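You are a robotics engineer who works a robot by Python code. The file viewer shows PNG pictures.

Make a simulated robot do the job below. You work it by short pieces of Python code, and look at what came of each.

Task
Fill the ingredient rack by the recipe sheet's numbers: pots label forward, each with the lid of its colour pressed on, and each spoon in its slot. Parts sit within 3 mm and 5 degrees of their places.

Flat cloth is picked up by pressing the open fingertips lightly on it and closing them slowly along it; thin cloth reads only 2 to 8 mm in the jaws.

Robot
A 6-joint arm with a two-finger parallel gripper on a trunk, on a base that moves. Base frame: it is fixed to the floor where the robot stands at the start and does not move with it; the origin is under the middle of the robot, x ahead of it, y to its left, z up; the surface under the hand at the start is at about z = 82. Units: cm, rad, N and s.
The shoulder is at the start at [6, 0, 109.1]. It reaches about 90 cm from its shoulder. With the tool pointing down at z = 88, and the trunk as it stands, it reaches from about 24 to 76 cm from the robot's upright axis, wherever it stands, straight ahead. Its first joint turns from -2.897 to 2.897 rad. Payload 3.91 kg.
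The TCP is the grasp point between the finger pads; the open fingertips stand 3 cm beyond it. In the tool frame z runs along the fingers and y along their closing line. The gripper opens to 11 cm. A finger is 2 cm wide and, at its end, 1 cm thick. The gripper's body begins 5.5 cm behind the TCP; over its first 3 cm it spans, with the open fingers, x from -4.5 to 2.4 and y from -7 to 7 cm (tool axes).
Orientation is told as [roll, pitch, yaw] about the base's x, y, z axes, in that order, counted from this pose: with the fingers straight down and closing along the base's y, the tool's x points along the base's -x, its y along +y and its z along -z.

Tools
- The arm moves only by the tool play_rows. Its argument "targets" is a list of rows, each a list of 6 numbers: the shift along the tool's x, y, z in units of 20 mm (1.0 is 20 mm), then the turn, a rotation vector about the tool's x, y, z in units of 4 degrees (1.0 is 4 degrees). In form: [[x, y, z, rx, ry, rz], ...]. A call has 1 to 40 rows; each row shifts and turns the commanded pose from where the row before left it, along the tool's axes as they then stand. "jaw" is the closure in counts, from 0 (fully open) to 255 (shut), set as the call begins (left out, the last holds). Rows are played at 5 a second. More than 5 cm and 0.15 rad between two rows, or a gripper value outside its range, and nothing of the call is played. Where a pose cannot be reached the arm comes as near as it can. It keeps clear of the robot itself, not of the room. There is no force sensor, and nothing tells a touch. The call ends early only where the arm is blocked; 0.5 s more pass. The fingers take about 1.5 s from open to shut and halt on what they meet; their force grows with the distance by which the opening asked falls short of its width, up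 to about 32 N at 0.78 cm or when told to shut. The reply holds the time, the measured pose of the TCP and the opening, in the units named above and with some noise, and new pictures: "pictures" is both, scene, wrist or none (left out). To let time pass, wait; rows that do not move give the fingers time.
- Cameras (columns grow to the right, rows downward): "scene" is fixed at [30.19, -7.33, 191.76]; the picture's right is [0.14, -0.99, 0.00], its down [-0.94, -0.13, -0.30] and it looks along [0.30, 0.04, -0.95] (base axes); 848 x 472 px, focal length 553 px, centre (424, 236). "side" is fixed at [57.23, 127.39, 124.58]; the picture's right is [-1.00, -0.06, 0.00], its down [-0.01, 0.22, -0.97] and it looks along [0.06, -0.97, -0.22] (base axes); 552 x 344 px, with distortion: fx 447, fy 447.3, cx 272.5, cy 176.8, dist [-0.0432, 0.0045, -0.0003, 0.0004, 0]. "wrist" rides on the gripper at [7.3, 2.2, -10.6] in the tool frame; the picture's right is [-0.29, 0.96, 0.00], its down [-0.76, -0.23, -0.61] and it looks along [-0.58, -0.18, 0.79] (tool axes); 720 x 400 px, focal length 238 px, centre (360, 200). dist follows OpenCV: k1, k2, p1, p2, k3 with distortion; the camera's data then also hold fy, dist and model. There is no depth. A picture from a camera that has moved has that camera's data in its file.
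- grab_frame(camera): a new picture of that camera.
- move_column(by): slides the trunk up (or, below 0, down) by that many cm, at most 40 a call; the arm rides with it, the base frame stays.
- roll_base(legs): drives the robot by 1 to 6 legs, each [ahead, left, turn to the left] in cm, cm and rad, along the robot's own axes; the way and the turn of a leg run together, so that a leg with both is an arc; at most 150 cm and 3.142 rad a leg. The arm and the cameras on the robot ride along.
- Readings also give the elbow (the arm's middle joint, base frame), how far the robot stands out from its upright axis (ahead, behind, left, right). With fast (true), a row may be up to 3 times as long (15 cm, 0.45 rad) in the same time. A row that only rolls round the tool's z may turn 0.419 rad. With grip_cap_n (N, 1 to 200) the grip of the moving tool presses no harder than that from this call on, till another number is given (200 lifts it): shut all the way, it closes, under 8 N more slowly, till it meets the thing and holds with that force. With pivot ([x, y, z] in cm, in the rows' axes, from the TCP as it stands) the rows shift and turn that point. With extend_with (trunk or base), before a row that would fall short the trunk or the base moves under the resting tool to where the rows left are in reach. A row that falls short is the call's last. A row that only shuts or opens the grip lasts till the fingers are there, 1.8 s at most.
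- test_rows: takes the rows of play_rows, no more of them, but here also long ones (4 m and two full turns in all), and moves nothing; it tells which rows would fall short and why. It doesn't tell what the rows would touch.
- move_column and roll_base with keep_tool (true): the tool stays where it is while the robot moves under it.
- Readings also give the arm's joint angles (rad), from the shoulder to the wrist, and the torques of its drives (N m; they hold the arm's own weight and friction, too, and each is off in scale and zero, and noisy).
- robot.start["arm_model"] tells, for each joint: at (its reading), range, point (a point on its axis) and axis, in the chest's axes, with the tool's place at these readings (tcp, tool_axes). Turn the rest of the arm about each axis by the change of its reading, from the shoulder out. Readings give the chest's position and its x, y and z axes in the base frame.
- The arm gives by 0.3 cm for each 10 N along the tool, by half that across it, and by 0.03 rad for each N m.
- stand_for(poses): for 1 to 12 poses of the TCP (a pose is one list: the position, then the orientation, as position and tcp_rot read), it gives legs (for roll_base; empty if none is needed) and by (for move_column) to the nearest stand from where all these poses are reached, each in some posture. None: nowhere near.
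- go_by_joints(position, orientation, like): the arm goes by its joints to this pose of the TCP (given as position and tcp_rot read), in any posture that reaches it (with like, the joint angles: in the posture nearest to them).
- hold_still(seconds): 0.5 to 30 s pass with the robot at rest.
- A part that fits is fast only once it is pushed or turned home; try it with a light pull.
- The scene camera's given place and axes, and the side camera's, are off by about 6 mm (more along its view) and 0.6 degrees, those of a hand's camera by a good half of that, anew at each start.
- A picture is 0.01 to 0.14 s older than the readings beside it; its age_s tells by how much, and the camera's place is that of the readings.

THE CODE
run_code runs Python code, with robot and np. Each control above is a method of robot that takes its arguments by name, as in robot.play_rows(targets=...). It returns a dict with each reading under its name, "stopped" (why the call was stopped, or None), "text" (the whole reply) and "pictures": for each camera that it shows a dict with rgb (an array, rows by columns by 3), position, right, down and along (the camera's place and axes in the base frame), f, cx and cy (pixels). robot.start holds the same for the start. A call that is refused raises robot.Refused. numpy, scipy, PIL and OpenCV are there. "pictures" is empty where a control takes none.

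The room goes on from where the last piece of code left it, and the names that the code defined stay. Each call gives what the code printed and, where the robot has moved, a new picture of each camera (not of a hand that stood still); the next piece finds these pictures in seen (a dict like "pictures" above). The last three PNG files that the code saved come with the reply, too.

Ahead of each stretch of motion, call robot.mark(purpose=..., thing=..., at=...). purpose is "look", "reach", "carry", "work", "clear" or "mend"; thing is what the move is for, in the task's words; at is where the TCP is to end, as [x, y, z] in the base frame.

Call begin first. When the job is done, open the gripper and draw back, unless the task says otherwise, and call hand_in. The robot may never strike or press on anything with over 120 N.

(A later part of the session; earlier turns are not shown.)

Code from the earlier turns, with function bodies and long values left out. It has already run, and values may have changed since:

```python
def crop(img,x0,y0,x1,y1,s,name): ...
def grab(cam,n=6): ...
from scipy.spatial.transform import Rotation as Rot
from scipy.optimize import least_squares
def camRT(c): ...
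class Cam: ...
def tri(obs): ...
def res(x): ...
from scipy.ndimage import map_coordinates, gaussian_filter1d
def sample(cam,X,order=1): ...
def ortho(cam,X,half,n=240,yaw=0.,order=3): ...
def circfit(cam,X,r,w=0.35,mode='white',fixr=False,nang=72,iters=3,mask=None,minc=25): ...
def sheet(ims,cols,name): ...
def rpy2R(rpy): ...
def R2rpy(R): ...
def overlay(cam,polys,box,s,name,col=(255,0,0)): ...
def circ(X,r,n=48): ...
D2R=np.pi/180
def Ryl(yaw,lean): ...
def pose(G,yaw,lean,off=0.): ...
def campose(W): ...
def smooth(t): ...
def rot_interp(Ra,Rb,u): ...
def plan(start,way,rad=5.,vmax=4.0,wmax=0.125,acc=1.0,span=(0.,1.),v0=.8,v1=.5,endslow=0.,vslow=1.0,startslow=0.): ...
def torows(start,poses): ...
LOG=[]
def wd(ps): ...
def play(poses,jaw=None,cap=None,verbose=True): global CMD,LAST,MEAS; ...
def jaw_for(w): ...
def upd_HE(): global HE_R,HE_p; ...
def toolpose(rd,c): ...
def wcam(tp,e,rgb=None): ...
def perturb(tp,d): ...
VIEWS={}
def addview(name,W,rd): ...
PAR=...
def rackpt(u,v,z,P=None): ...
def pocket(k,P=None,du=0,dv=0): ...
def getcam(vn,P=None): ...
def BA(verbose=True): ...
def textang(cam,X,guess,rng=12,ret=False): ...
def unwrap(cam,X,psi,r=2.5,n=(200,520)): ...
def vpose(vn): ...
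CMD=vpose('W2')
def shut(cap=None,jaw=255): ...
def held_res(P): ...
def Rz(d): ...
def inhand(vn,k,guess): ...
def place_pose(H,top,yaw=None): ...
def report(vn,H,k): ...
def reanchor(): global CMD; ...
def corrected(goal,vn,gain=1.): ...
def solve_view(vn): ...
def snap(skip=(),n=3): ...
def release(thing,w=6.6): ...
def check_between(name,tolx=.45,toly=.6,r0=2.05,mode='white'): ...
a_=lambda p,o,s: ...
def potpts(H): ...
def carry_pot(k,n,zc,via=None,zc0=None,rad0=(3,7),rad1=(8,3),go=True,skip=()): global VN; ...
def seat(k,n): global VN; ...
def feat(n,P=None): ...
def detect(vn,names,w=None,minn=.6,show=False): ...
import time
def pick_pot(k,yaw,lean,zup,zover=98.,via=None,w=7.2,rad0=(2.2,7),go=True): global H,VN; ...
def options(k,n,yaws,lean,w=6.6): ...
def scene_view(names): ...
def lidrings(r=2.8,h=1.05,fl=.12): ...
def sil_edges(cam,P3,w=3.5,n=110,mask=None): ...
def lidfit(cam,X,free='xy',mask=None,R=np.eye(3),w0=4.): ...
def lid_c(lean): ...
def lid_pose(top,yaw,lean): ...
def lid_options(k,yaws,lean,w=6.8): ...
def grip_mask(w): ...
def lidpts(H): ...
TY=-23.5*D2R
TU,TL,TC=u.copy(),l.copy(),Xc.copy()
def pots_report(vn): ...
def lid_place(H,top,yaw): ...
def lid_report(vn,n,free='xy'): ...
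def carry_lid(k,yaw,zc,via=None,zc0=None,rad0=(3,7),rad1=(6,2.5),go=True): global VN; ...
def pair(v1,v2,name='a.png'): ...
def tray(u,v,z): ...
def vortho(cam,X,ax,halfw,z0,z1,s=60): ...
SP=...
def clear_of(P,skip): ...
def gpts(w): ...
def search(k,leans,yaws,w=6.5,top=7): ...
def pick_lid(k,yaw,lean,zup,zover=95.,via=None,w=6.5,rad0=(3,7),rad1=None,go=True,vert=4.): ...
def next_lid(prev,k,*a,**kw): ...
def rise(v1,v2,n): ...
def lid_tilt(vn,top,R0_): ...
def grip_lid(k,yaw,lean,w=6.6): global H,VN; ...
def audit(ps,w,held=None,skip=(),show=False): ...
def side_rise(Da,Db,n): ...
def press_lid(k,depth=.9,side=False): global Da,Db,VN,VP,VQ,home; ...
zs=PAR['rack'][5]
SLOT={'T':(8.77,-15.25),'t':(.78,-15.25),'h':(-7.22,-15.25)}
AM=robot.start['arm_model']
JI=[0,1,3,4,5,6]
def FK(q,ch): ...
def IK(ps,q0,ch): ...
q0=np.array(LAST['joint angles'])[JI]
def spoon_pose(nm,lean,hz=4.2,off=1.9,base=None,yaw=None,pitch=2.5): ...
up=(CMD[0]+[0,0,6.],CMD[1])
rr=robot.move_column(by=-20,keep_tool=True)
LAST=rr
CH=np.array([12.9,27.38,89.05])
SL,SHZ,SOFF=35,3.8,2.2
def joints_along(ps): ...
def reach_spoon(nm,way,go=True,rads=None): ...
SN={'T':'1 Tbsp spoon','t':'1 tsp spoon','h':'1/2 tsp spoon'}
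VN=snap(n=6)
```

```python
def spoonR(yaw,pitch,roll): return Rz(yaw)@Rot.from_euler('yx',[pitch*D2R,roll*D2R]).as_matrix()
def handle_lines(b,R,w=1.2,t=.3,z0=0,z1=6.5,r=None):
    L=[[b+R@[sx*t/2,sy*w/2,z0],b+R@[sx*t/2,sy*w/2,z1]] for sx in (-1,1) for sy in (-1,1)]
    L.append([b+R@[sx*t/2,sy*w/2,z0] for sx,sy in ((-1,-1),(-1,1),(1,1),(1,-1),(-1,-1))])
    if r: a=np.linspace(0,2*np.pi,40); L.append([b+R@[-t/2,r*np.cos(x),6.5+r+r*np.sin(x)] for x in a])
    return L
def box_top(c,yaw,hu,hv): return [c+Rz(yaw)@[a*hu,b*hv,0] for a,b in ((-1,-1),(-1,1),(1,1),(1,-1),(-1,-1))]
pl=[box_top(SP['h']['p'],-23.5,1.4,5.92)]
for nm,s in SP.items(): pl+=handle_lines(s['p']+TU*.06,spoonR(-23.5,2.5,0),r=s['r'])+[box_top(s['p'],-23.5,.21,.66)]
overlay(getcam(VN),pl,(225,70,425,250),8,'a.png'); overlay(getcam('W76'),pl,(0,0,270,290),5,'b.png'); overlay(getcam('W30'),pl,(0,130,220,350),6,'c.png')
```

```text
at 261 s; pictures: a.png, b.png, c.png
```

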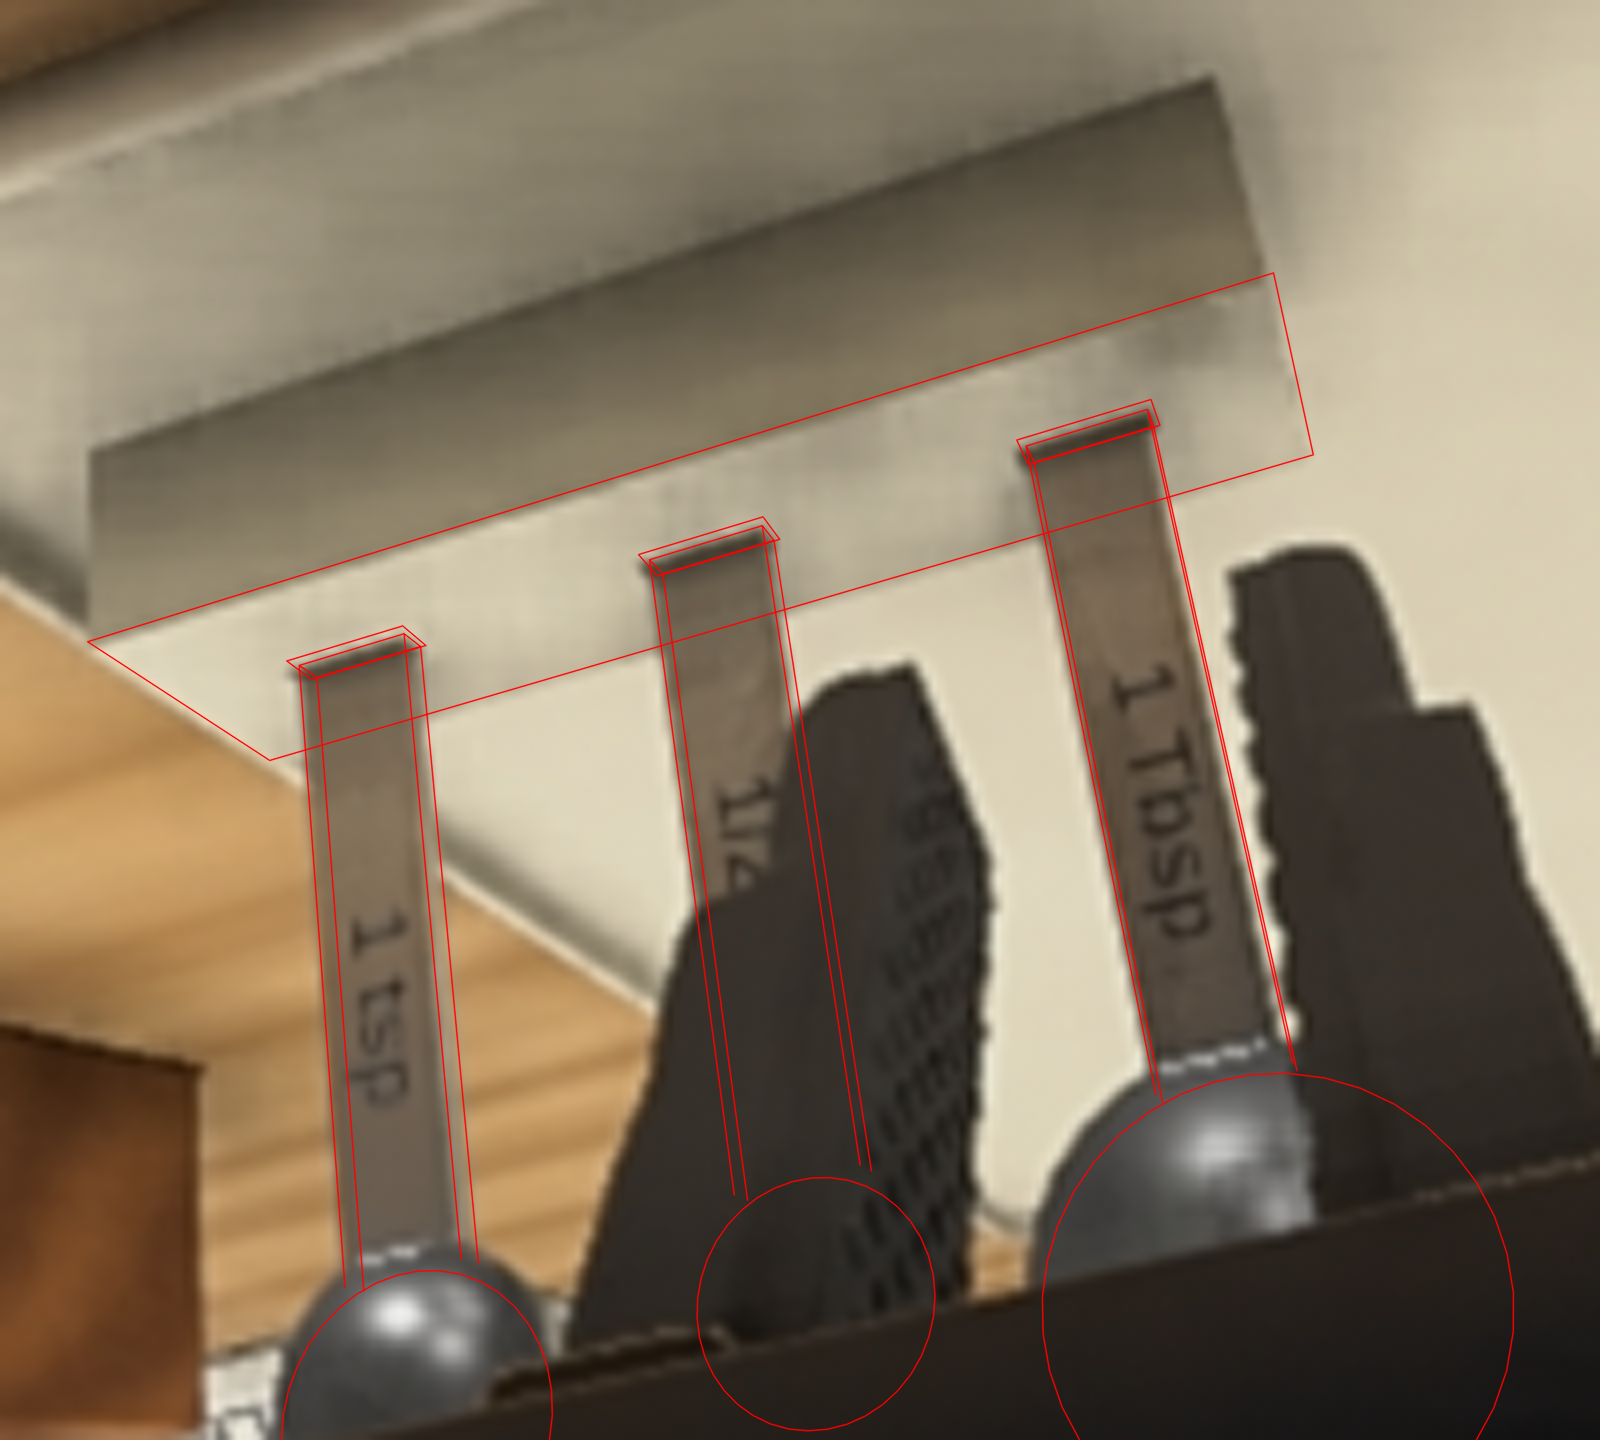

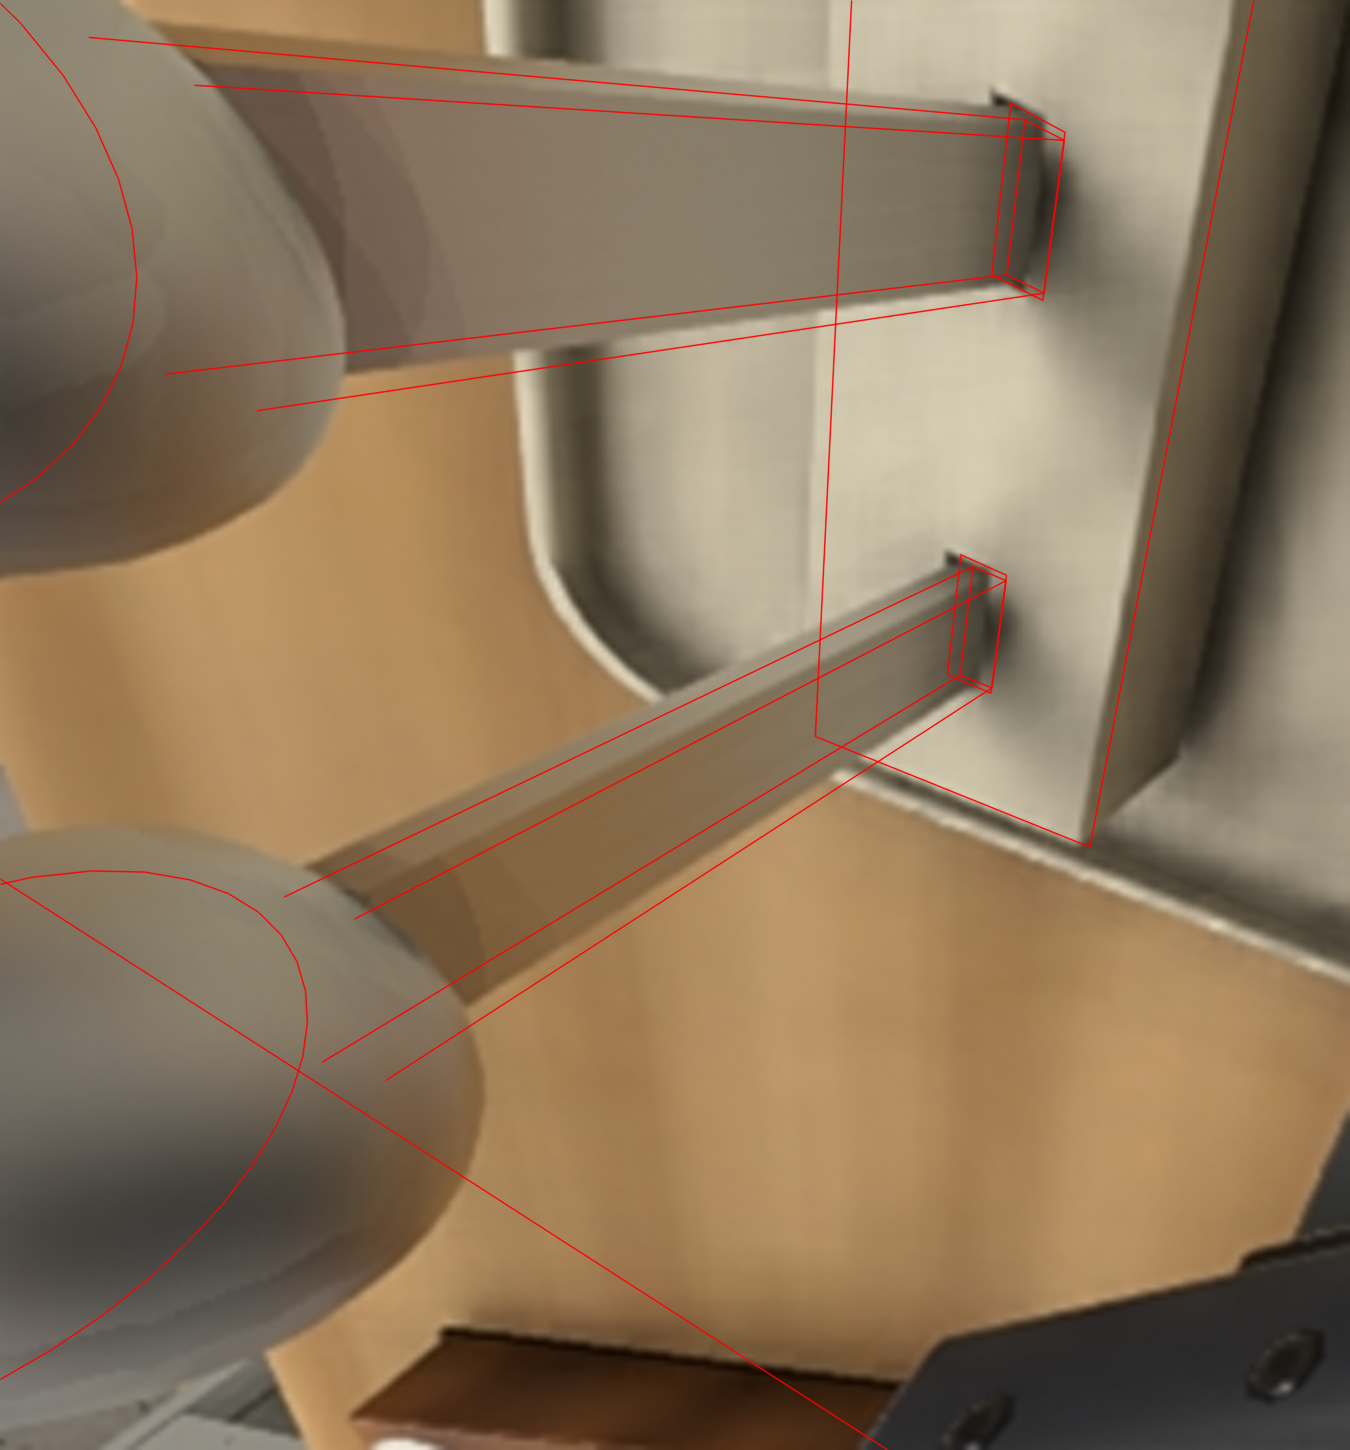

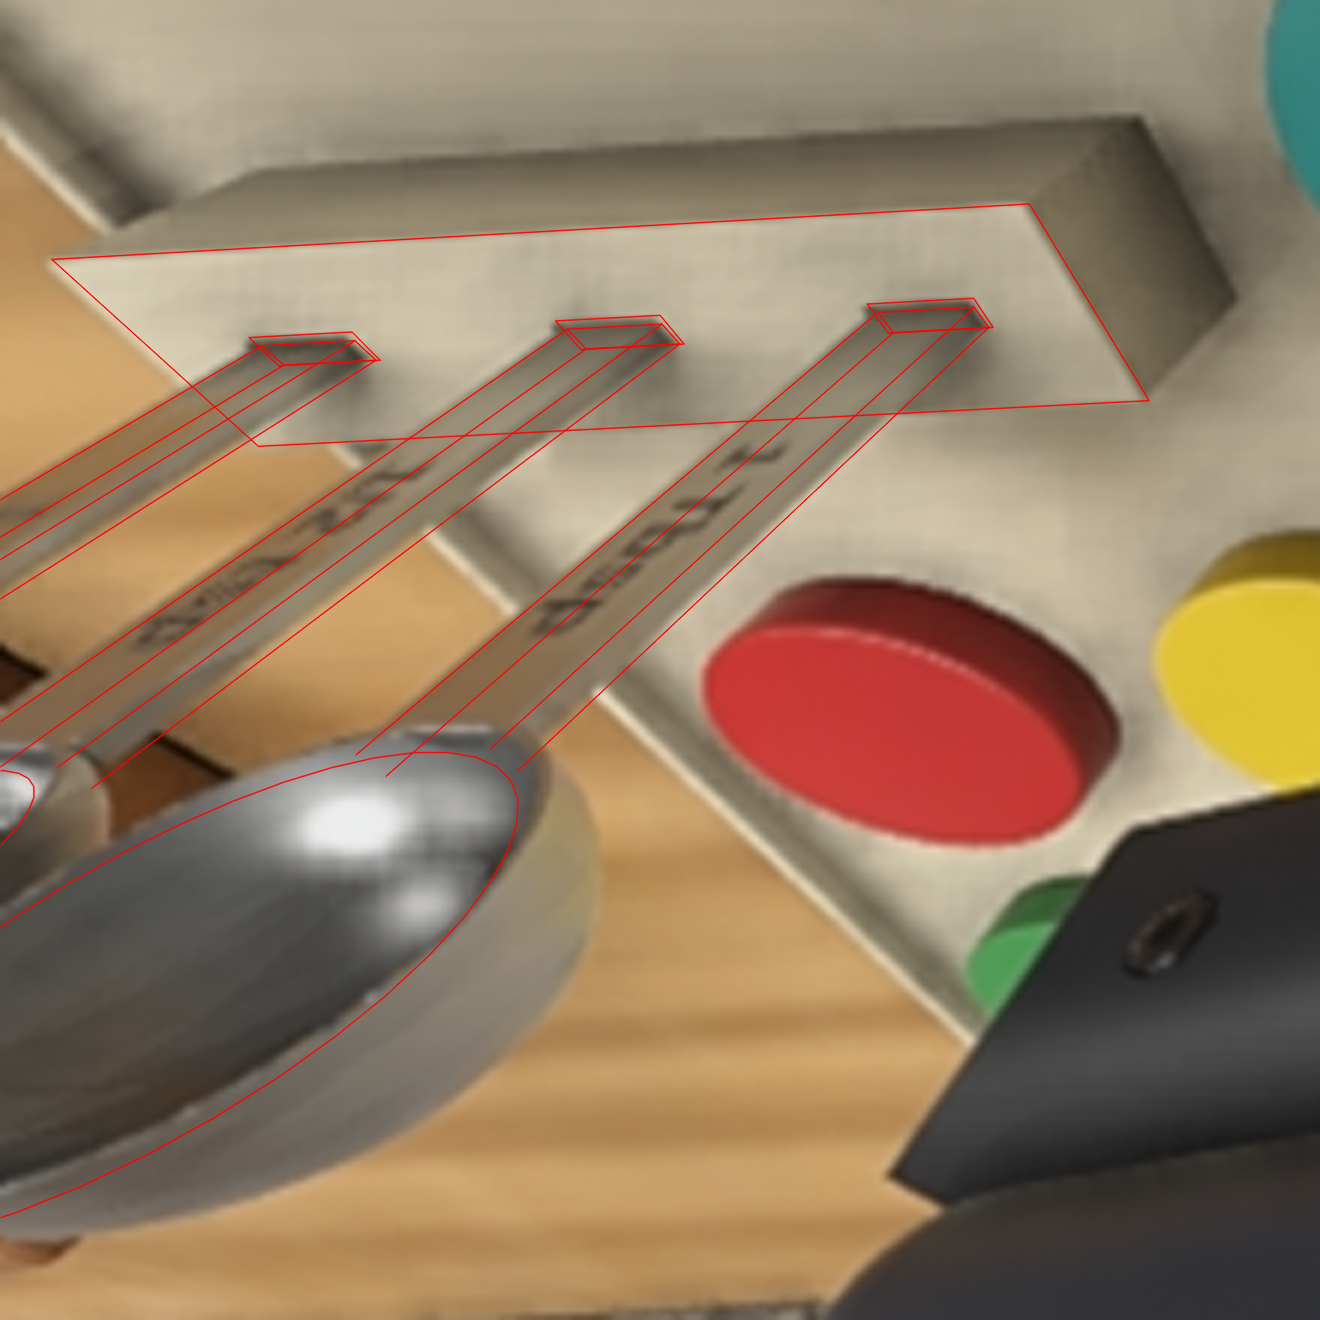

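```python
PAR['hold']=np.r_[SP['h']['p'][:2],84.72,TY,1.4,5.92]
_feat1=feat
def feat(n,P=None):
    P=P or PAR
    if n.startswith('hc'):
        x,y,z,a,hu,hv=P['hold']; su=1 if n[3]=='b' else -1; sv=1 if n[4]=='l' else -1
        return np.array([x+su*hu*np.cos(a)-sv*hv*np.sin(a),y+su*hu*np.sin(a)+sv*hv*np.cos(a),z if n[2]=='t' else P['zp'][0]-P['hp'][0]])
    return _feat1(n,P)
for vn,o,s,d in [('W82',(225,70),8,dict(hcbfr=(92,452),hcbfl=(1214,77),hctfl=(1268,282),hctfr=(87,645))),('W30',(0,130),6,dict(hctfr=(47,263),hctfl=(1025,205),hctbl=(1146,402),hcbfl=(1140,116),hcbbl=(1237,297),hctbr=(254,446))),('W76',(0,0),5,dict(hctbr=(1083,843),hcbbr=(1181,753))),
                 ('W1',(370,20),6,dict(hctfr=(355,241),hctfl=(778,297),hctbr=(327,360)))]:
    for n,p in d.items(): VIEWS[vn]['obs'][n]=(a_(p,o,s),.4)
ALLV=dict(VIEWS)
keep=[v for v in VIEWS if not v.startswith('W') or int(v[1:])<=36 or v in('W42','W47','W52','W57','W62','W67','W72','W76','W82')]
VIEWS={k:ALLV[k] for k in keep}; stash={k:PAR.pop(k) for k in list(PAR) if k.startswith('dW') and k[1:] not in VIEWS}
t0=time.time(); sd=BA(False); VIEWS=ALLV; PAR.update(stash); print(time.time()-t0,PAR['EW'],PAR['rack'],PAR['hold'],sd['hold'],PAR['zp']-PAR['hp'])
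for vn in ('W82','W30','W76'): print(vn,PAR['d'+vn],{n:(getcam(vn).proj(feat(n))-o[0]).round(1).tolist() for n,o in VIEWS[vn]['obs'].items()})
def edge_obs(cam,X,Dv,w=3.):
    U=cam.proj(X); T=cam.proj(X+Dv*.05)-U; T/=np.linalg.norm(T,axis=1)[:,None]; N=np.stack([T[:,1],-T[:,0]],1)
    t=np.linspace(-w,w,31); S=U[:,None]+N[:,None]*t[None,:,None]; img=cam.rgb.astype(np.float32)
    I=np.stack([map_coordinates(img[...,k],[S[...,1]-.5,S[...,0]-.5],order=1,mode='nearest') for k in range(3)],-1)
    G=np.linalg.norm(gaussian_filter1d(I,1.5,axis=1,order=1,mode='nearest'),axis=-1)/(t[1]-t[0]); k=G.argmax(1); gm=G.max(1)
    wt=np.clip(G-.6*gm[:,None],0,None)*(np.abs(np.arange(31)[None]-k[:,None])<8); e=(wt*t).sum(1)/(wt.sum(1)+1e-9); Hh,Wd=img.shape[:2]
    return U+N*e[:,None],N,(gm>8)&(k>1)&(k<29)&(U[:,0]>4)&(U[:,0]<Wd-4)&(U[:,1]>4)&(U[:,1]<Hh-4)
def sil_pts(cam,b,R,z,w,t):
    C=np.array([[sx*t/2,sy*w/2,0] for sx in(-1,1) for sy in(-1,1)]); c=R.T@(cam.p-b); n=np.array([-c[1],c[0],0]); ang=(C@n)/((C-c*[1,1,0])@(-c*[1,1,0]))
    return [np.sign(C[i]) for i in (ang.argmin(),ang.argmax())]
def fit_handle(nm,views,zr):
    hd=PAR['hold']; yaw=hd[3]/D2R; b0=np.r_[hd[:3]]+Rz(yaw)@[0,{'T':3.92,'h':0,'t':-3.92}[nm],0]; p=np.array([.05,0,2.5,0,1.2,.3]); p0=p.copy()
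    mk=lambda p:(b0+Rz(yaw)@[p[0],p[1],0],spoonR(yaw,p[2],p[3]))
    for it in range(4):
        ob=[]
        for vn,(z0,z1) in zip(views,zr):
            c=getcam(vn); b,R=mk(p); z=np.linspace(z0,z1,25)
            for sg in sil_pts(c,b,R,z,p[4],p[5]):
                L=np.c_[np.tile(sg[:2],(25,1)),z]; E,N,ok=edge_obs(c,(L*[p[5]/2,p[4]/2,1])@R.T+b,R[:,2],4. if it<2 else 2.5); ob.append((c,L[ok],E[ok],N[ok]))
        def f(p):
            b,R=mk(p); return np.r_[np.concatenate([((c.proj((L*[p[5]/2,p[4]/2,1])@R.T+b)-E)*N).sum(1) for c,L,E,N in ob]),(p-p0)/[.05,.05,1,1,.03,.02]*.5]
        so=least_squares(f,p,loss='cauchy',f_scale=.4); p=so.x
    print(nm,'du,dv,pitch,roll,w,t',p,'rms',np.sqrt(np.median(so.fun**2)).round(2),len(so.fun)); SP[nm].update(p=b0,yaw=yaw,fit=p); return mk(p)
HB={}
HB['T']=fit_handle('T',['W82','W30'],[(.6,5.5),(1,5.8)]); HB['h']=fit_handle('h',['W82','W30','W76'],[(.5,1.6),(1.5,5.8),(.8,5)]); HB['t']=fit_handle('t',['W82','W30','W76'],[(.6,5.8),(1,3),(.8,5)])
```

```text
19.760913372039795 [-0.26   0.365  0.353 -0.002 -0.001 -0.004] [ 50.083 -12.367  -0.121   7.995   7.989  86.55    2.498] [56.793 19.232 84.765 -0.409  1.384  5.876] [0.026 0.027 0.053 0.002 0.011 0.015] [82.437]
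W82 [-0.006  0.074  0.002  0.     0.     0.   ] {'sm4': [-0.2, 0.1], 'sm5': [0.1, 0.0], 'hcbfr': [-0.3, -0.4], 'hcbfl': [0.3, -0.3], 'hctfl': [-0.0, 0.1], 'hctfr': [0.4, 0.5]}
W30 [-0.057 -0.051  0.024 -0.    -0.    -0.   ] {'lidred': [-0.4, 0.0], 'lidteal': [-0.0, 0.0], 'lidyellow': [-0.4, 0.2], 'hctfr': [0.2, -0.3], 'hctfl': [-0.2, -0.0], 'hctbl': [-0.4, -0.3], 'hcbfl': [-0.0, -0.1], 'hcbbl': [0.3, 0.5], 'hctbr': [0.0, 0.2]}
W76 [-0.009 -0.03  -0.034  0.    -0.     0.   ] {'sm7': [0.1, -0.1], 'hctbr': [0.1, -0.6], 'hcbbr': [-0.3, 1.3]}
T du,dv,pitch,roll,w,t [ 0.047 -0.035  2.476 -0.132  1.163  0.303] rms 0.09 105
h du,dv,pitch,roll,w,t [ 0.053 -0.011  2.286  0.236  1.188  0.293] rms 0.13 155
t du,dv,pitch,roll,w,t [0.041 0.018 2.501 0.065 1.173 0.301] rms 0.11 149
at 261 s; pictures: none, as the robot has not moved
```

```python
def on_face(cam,uv,b,R,off=-.15):
    d=cam.ray(np.array(uv,float)); n=R[:,0]; s=((b+n*off-cam.p)@n)/(d@n); return R.T@(cam.p+d*s-b)
print(on_face(getcam('W82'),a_((1212,1052),(225,70),8),*HB['T']),on_face(getcam('W82'),a_((392,1248),(225,70),8),*HB['t']),on_face(getcam('W30'),a_((455,728),(0,130),6),*HB['T']))
LOG[-1]['free']=True
CMD=(CMD[0]+(vpose(VN)[0]-CMD[0])*.8,CMD[1]); LOG[-1]['cmd']=CMD
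SHZ=3.4
def spoon_grasp(nm):
    b,R=HB[nm]; return pose(b+R@[0,0,SHZ],SP[nm]['yaw'],SL,SOFF)
def slide_in(nm):
    global VN
    g=corrected(spoon_grasp(nm),VN,.65); p0=CMD[0]; d=g[0]-p0
    robot.mark(purpose="reach",thing=SN[nm],at=g[0].round(1).tolist())
    ps=[(p0+TU*(d@TU)*a+TL*(d@TL)*min(1,b*1.3)+[0,0,d[2]*b],g[1]) for a,b in ((.2,.35),(.5,.75),(.78,.95),(.94,1),(1,1))]
    play(ps); VN=snap(n=5)
def holder_refit(vn,nm):
    """refine the view's pose on the holder's front edges and the free handles"""
    v=VIEWS[vn]; hd=PAR['hold']; mask=grip_mask(LAST['gripper_width'] if vn==VN else 2.3)
    segs=[(feat('hcbfr'),feat('hcbfl')),(feat('hctfr'),feat('hctfl')),(feat('hcbfl'),feat('hctfl')),(feat('hcbfr'),feat('hctfr'))]
    for q in SP:
        b,R=HB[q]
        for sg in sil_pts(getcam(vn),b,R,0,1.18,.3): segs.append(tuple(b+R@[sg[0]*.15,sg[1]*.59,z] for z in (.4,5.8)))
    ns=list(v['obs']); F=np.array([feat(n) for n in ns]).reshape(-1,3); U=np.array([v['obs'][n][0] for n in ns]).reshape(-1,2)
    for it in range(3):
        c=getcam(vn); ob=[]
        for A,B in segs:
            X=A+(B-A)*np.linspace(.1,.9,14)[:,None]; E,N,ok=edge_obs(c,X,(B-A)/np.linalg.norm(B-A),3.5 if it==0 else 2.2); ok&=mask(E+N*2)&mask(E-N*2); ob.append((X[ok],E[ok],N[ok]))
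        X,E,N=[np.concatenate(o) for o in zip(*ob)]
        def f(d):
            c=wcam(perturb(v['tp'],d),PAR['EW']); return np.r_[((c.proj(X)-E)*N).sum(1)/.7,((c.proj(F)-U)/.4).ravel(),d/np.array([.05]*3+[.001]*3)]
        so=least_squares(f,PAR['d'+vn],loss='soft_l1',f_scale=.7,x_scale=[.05]*3+[.001]*3); PAR['d'+vn]=so.x
    tp=vpose(vn); g=spoon_grasp(nm); e=tp[0]-g[0]; print('edges',len(X),'med',np.median(np.abs(so.fun[:len(X)]*.7)).round(2),'d',so.x[:3],'hand - grasp (u,v,z)',np.array([e@TU,e@TL,e[2]]),'rot',(Rot.from_matrix(tp[1]@g[1].T).as_rotvec()/D2R).round(2)); return e
holder_refit(VN,'T')
slide_in('T'); holder_refit(VN,'T')
overlay(getcam(VN),sum([handle_lines(*HB[q],z1=6.2) for q in SP],[]),(260,60,460,240),7,'a.png')
crop(grab('side',4)['rgb'],270,170,340,260,11,'b.png')
```

```text
[-0.15  -0.013  6.17 ] [-0.15  -0.046  6.167] [-0.15   0.116  6.216]
edges 114 med 0.15 d [ 0.006  0.069 -0.001] hand - grasp (u,v,z) [-2.557 -0.085  1.187] rot [-0.04  0.06  0.01]
t 263.0 rows 5 stop None cmd [57.338 23.245 89.967] meas-cmd [-0.13  -0.046  0.003] rot(deg) [-0.02  0.02  0.16] read-meas [ 0.142 -0.009 -0.08 ] w 2.3 chest [12.75, 27.45, 89.2]
W83 features ['sm4', 'sm5'] rms 0.11 d [ 0.039  0.007 -0.029]
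edges 119 med 0.19 d [ 0.05  -0.002 -0.035] hand - grasp (u,v,z) [-0.014 -0.045 -0.069] rot [ 0.01 -0.01  0.09]
at 263 s; pictures: scene, wrist, side, a.png, b.png
```

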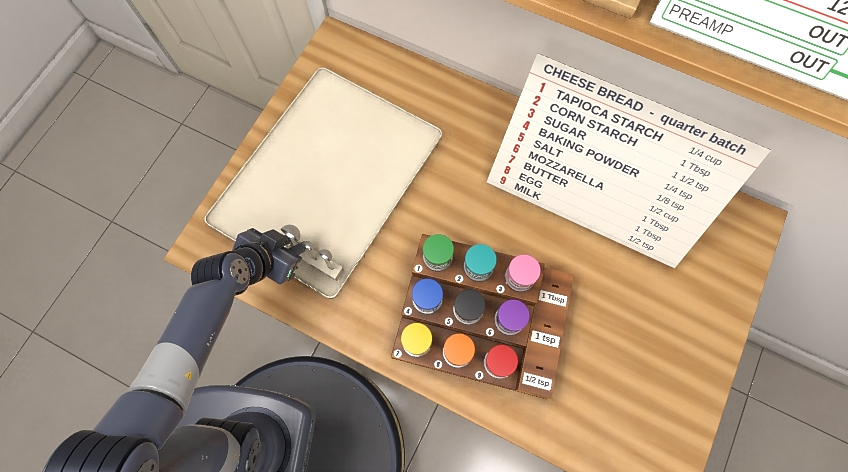

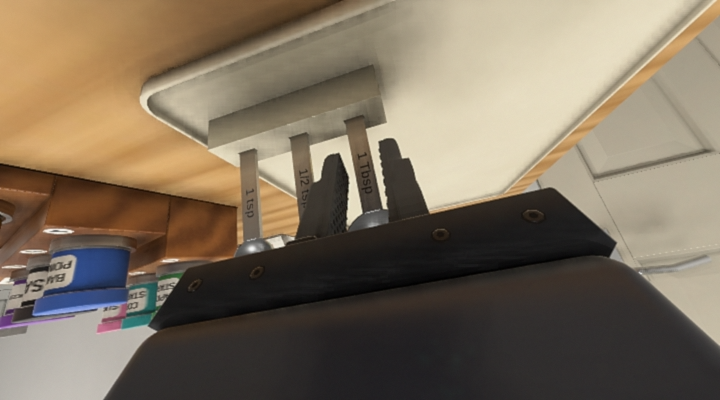

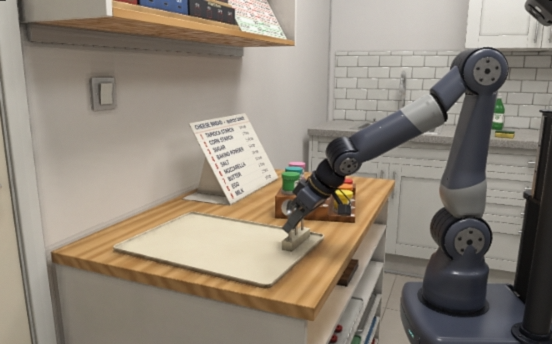

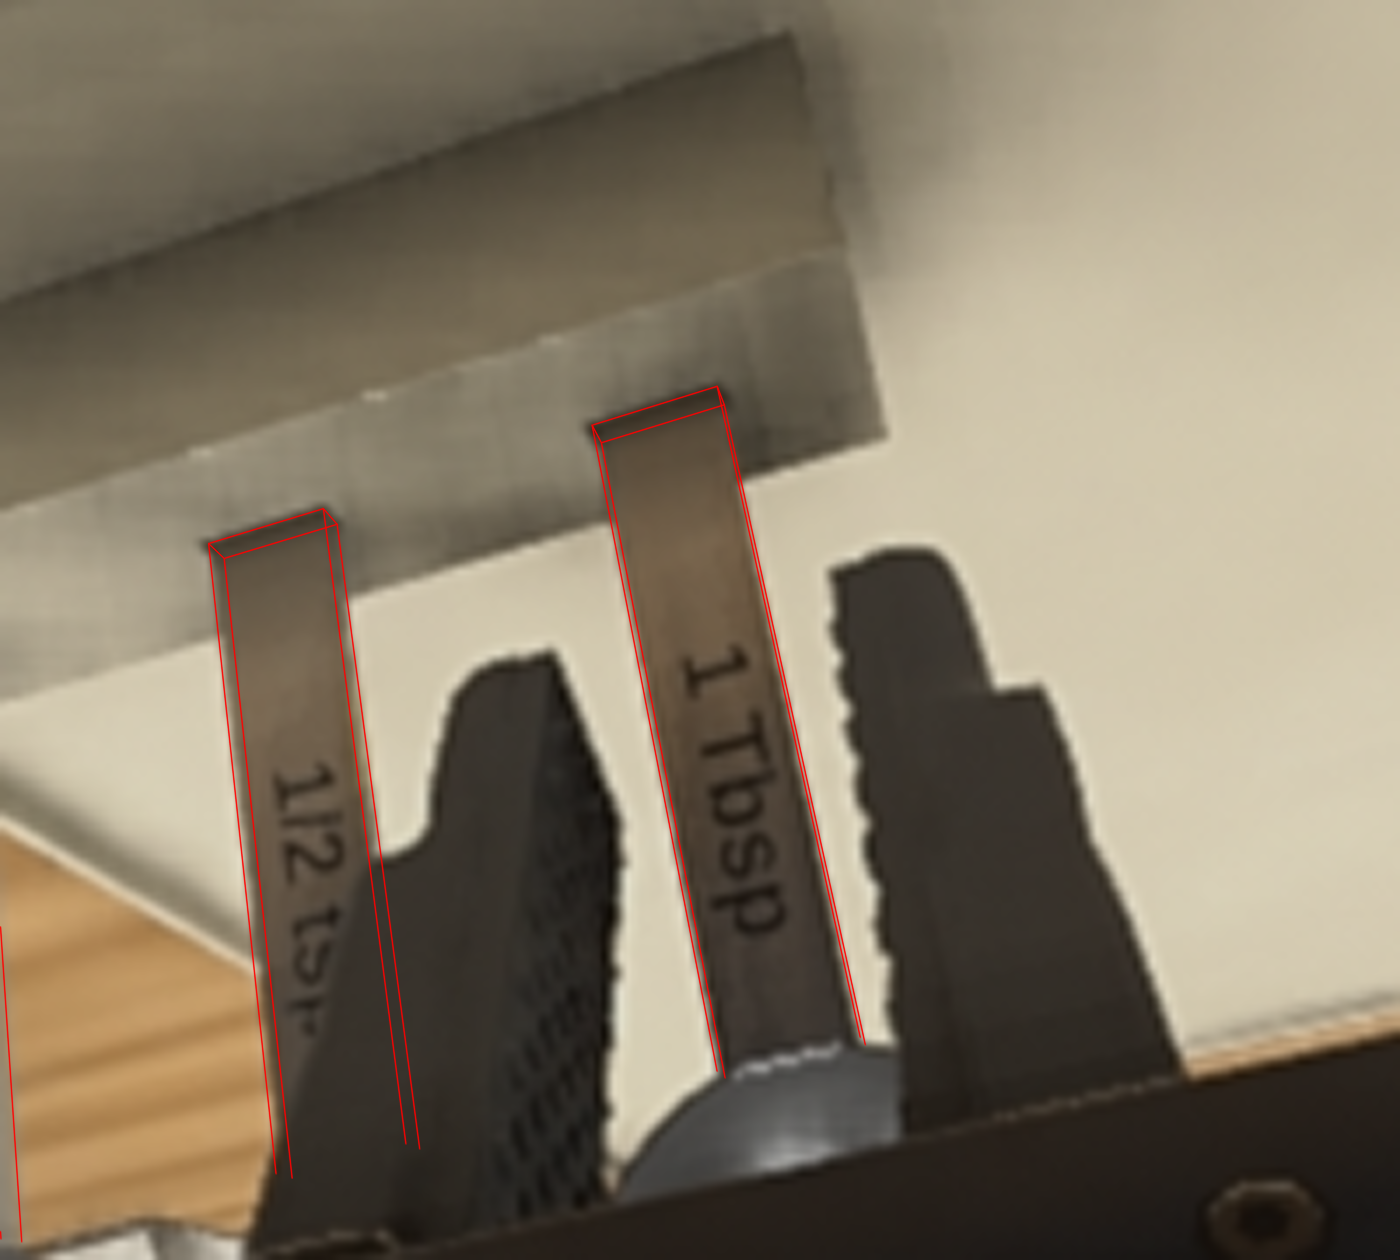

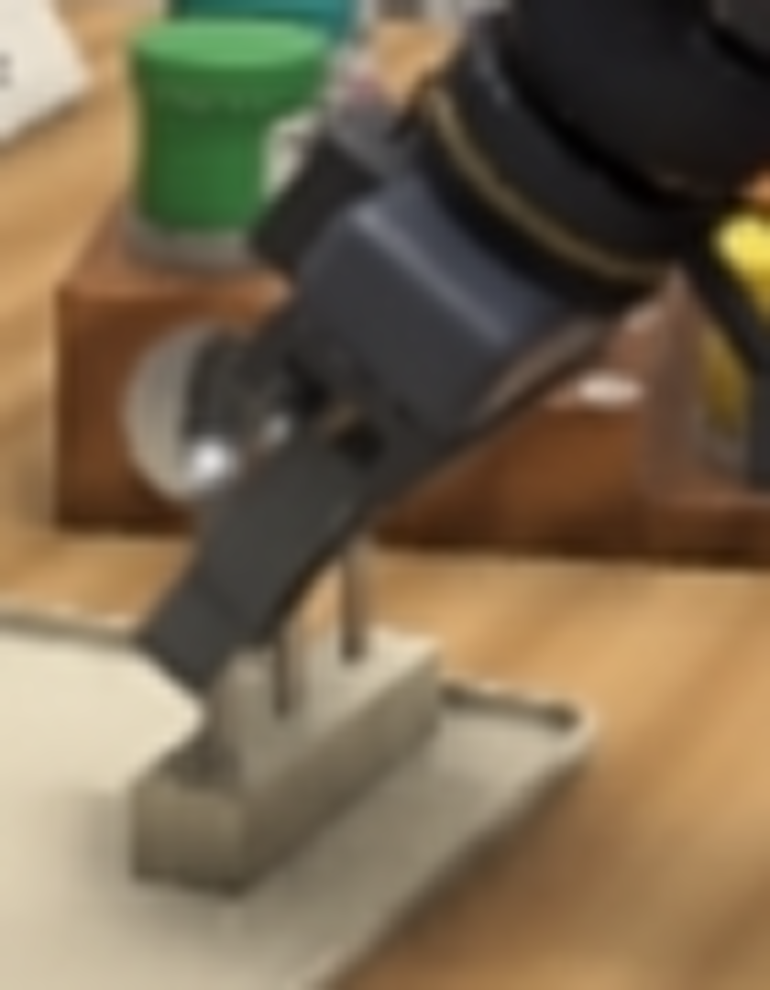

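```python
def grip_spoon(nm):
    global VN,HS
    shut(cap=20); LOG[-1]['free']=False; assert .8<LAST['gripper_width']<1.35
    VN=snap(n=5); holder_refit(VN,nm); tp=vpose(VN); b,R=HB[nm]
    c=tp[1].T@(b-tp[0]); ax=tp[1].T@R[:,2]; print('handle base in tool',c,'axis',ax)
    c[1]=0; ax[1]=0; ax/=np.linalg.norm(ax); y=np.array([0,1.,0])
    HS=dict(base=c,R=np.stack([np.cross(y,ax),y,ax],1),nm=nm); HS['tip']=c-ax*2.33
grip_spoon('T'); VG=VN
robot.mark(purpose="carry",thing=SN['T'],at=(rackpt(*SLOT['T'],zs)+[-1.3,.15,5]).round(1).tolist())
ax=HB['T'][1][:,2]; p0=CMD
play([(p0[0]+ax*h,p0[1]) for h in (.5,1.3,2.3,3.2,3.7)])
VN=snap(n=6)
tp=vpose(VN); pl=handle_lines(tp[0]+tp[1]@HS['tip'],tp[1]@HS['R'],z1=8.5)+[box_top(np.r_[PAR['hold'][:3]],PAR['hold'][3]/D2R,*PAR['hold'][4:])]
sheet([overlay(getcam(VG),[],(310,60,430,230),7,None),overlay(getcam(VN),pl,(310,60,430,230),7,None)],2,'a.png')
```

```text
t 263.9 rows 1 stop None cmd [57.338 23.245 89.967] meas-cmd [-0.143 -0.064 -0.003] rot(deg) [-0.1   0.05  0.15] read-meas [ 0.145 -0.001 -0.085] w 1.1 chest [12.76, 27.45, 89.2]
W84 features ['sm4', 'sm5'] rms 0.16 d [ 0.073  0.001 -0.005]
edges 107 med 0.18 d [ 0.086 -0.022 -0.024] hand - grasp (u,v,z) [ 0.022 -0.066 -0.066] rot [-0.07  0.02  0.09]
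handle base in tool [2.049 0.063 4.831] axis [-0.609  0.001 -0.794]
t 265.3 rows 5 stop None cmd [57.488 23.189 93.664] meas-cmd [-0.069  0.044  0.034] rot(deg) [-0.01  0.08  0.13] read-meas [-0.059 -0.054  0.072] w 1.1 chest [12.75, 27.45, 89.2]
W85 features ['sm1', 'sm2', 'sm4', 'sm5'] rms 0.13 d [ 0.022  0.009 -0.021]
at 265 s; pictures: scene, wrist, side, a.png
```

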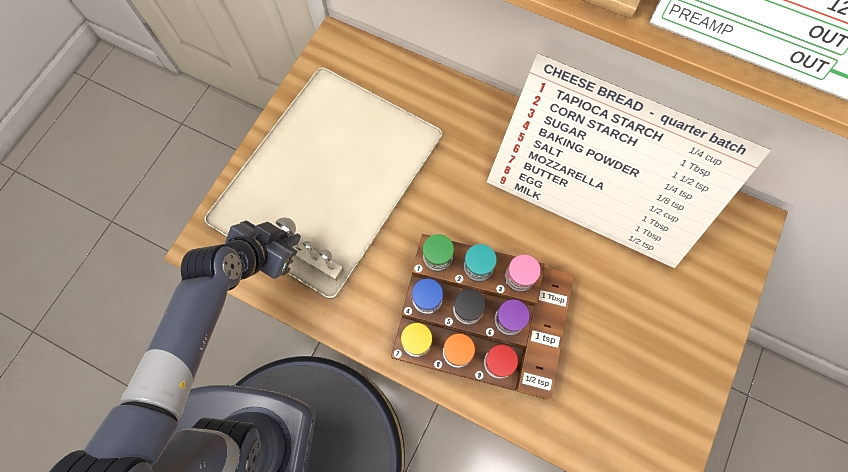

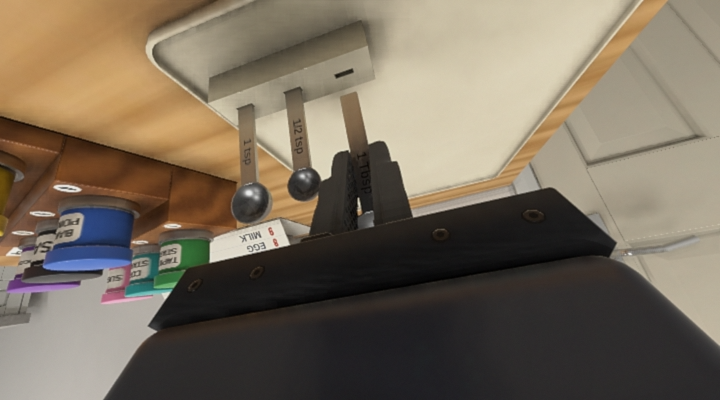

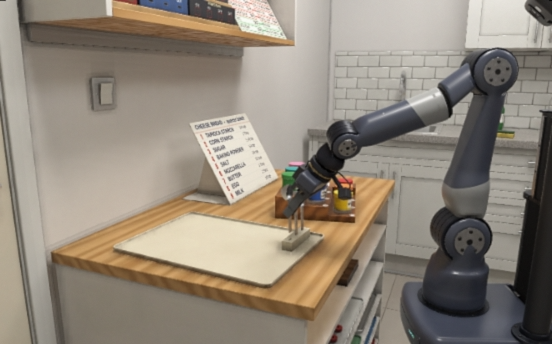

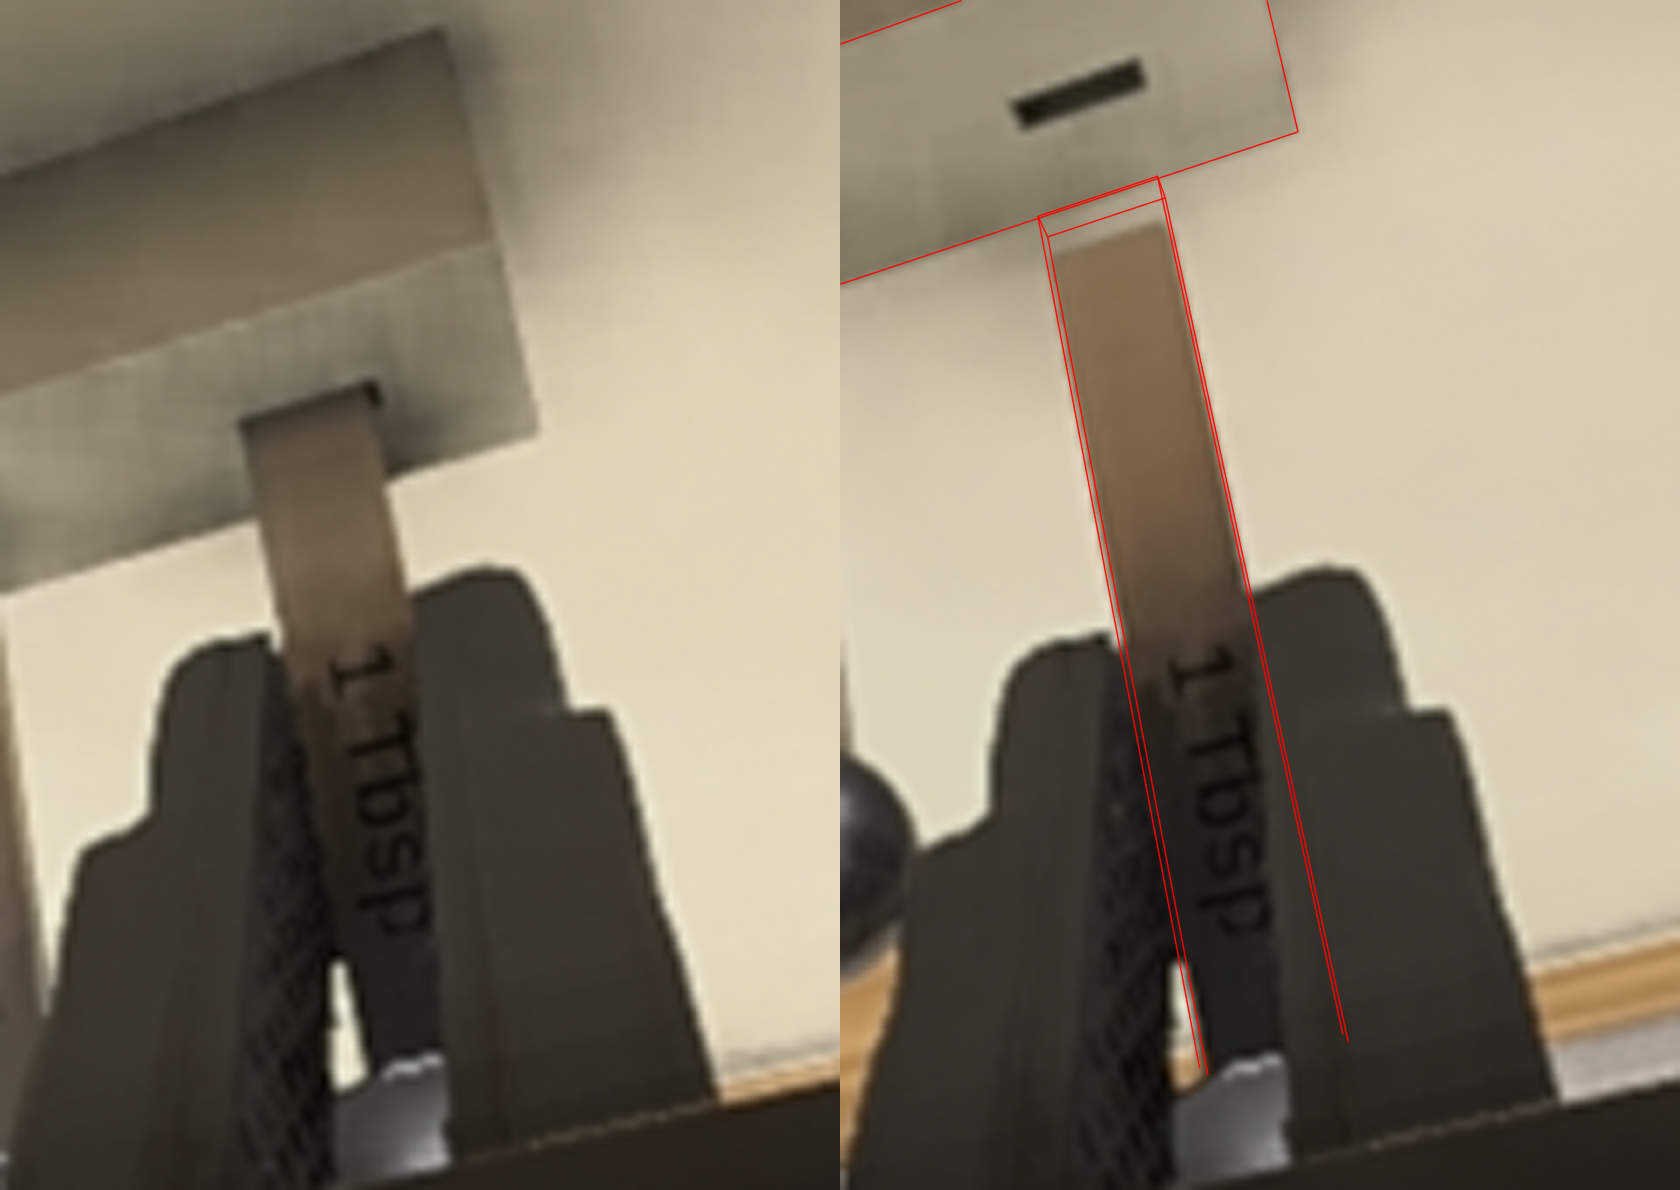

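```python
def toolcam(vn): return wcam((np.zeros(3),np.eye(3)),PAR['EW'],VIEWS[vn]['rgb'])
def tip_fit(vn,guess,upd=True,bg=None):
    """length of the handle along its line, and its sideways offset, from the tip's edges in the hand picture"""
    c=toolcam(vn); R=HS['R']; p=np.array([guess,0.,0.])
    for it in range(4):
        t0=HS['base']-R[:,2]*p[0]; ob=[]
        L=np.c_[np.full(12,-.15),np.linspace(-.42,.42,12),np.zeros(12)]; E,N,ok=edge_obs(c,(L+[0,p[1],0])@R.T+t0,R[:,1],3.5 if it<2 else 2); ob.append((L[ok],E[ok],N[ok]))
        for sg in sil_pts(c,t0,R,0,1.18,.3):
            L=np.c_[np.full(16,sg[0]*.15),np.full(16,sg[1]*.59),np.linspace(.2,3.2,16)]; E,N,ok=edge_obs(c,(L+[0,p[1],0])@R.T+t0,R[:,2],2.); ob.append((L[ok],E[ok],N[ok]))
        L,E,N=[np.concatenate(o) for o in zip(*ob)]
        f=lambda p:((c.proj((L+np.c_[0*L[:,0],p[1]+p[2]*L[:,2],0*L[:,0]])@R.T+HS['base']-R[:,2]*p[0])-E)*N).sum(1)
        so=least_squares(f,p,loss='cauchy',f_scale=.3); p=so.x
    print('tip length below base, sideways, roll',p,'n',[len(o[0]) for o in ob],'med',np.median(np.abs(so.fun)).round(2))
    if upd: HS['tip']=HS['base']-R[:,2]*p[0]+R[:,1]*p[1]
    return p
tip_fit(VN,1.83); print(HS['tip'])
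def rect_segs(u,v,hu,hv):
    C=[rackpt(u+a*hu,v+b*hv,PAR['rack'][5]) for a,b in ((-1,-1),(-1,1),(1,1),(1,-1))]; return [(C[i],C[(i+1)%4]) for i in range(4)]
def rect_fit(vns,p,w=3.):
    p=np.array(p,float)
    for it in range(3):
        ob=[]
        for vn in vns:
            c=getcam(vn); mk=grip_mask(VIEWS[vn]['rd']['gripper_width'])
            for i,(A,B) in enumerate(rect_segs(*p)):
                s=np.linspace(.2,.8,9); E,N,ok=edge_obs(c,A+(B-A)*s[:,None],(B-A)/np.linalg.norm(B-A),w if it==0 else 1.6); ok&=mk(E); ob.append((c,i,s[ok],E[ok],N[ok]))
        def f(p):
            S=rect_segs(*p); return np.concatenate([((c.proj(S[i][0]+(S[i][1]-S[i][0])*s[:,None])-E)*N).sum(1) for c,i,s,E,N in ob])
        so=least_squares(f,p,loss='cauchy',f_scale=.3); p=so.x
    return p,np.median(np.abs(so.fun)).round(2)
for vn in ('W50','W65','W60','W75'): solve_view(vn)
RECT={}
for nm,vs in dict(T=['W50','W13','W65'],t=['W65','W60','W62'],h=['W32','W75','W72']).items():
    for vn in vs: print(nm,vn,*rect_fit([vn],[*SLOT[nm],.21,.66],2.2))
    RECT['s'+nm],m=rect_fit(vs,[*SLOT[nm],.21,.66],2.2)
    RECT['l'+nm],m2=rect_fit(vs if nm!='T' else ['W65','W62','W50'],[SLOT[nm][0]-2.5,-15.25,1.05,2.65],4.); print(nm,RECT['s'+nm],m,RECT['l'+nm],m2)
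overlay(getcam('W65'),[list(s) for k in RECT for s in rect_segs(*RECT[k])],(200,20,340,220),6,'a.png')
```

```text
tip length below base, sideways, roll [1.852 0.001 0.001] n [12, 16, 16] med 0.1
[3.176 0.001 6.301]
T W50 [  8.767 -15.258   0.2     0.638] 0.11
T W13 [  8.737 -15.225   0.189   0.643] 0.09
T W65 [  8.766 -15.285   0.186   0.641] 0.06
T [  8.759 -15.258   0.194   0.637] 0.22 [  6.3   -15.291   1.018   2.617] 0.17
t W65 [  0.781 -15.294   0.208   0.657] 0.09
t W60 [  0.768 -15.251   0.205   0.642] 0.08
t W62 [  0.78  -15.272   0.207   0.664] 0.11
t [  0.776 -15.277   0.207   0.66 ] 0.14 [ -1.699 -15.274   1.014   2.613] 0.11
h W32 [ -7.219 -15.249   0.204   0.653] 0.11
h W75 [ -7.22  -15.248   0.206   0.658] 0.11
h W72 [ -7.206 -15.256   0.205   0.661] 0.11
h [ -7.215 -15.251   0.205   0.657] 0.11 [ -9.692 -15.275   1.013   2.613] 0.14
at 265 s; pictures: a.png
```

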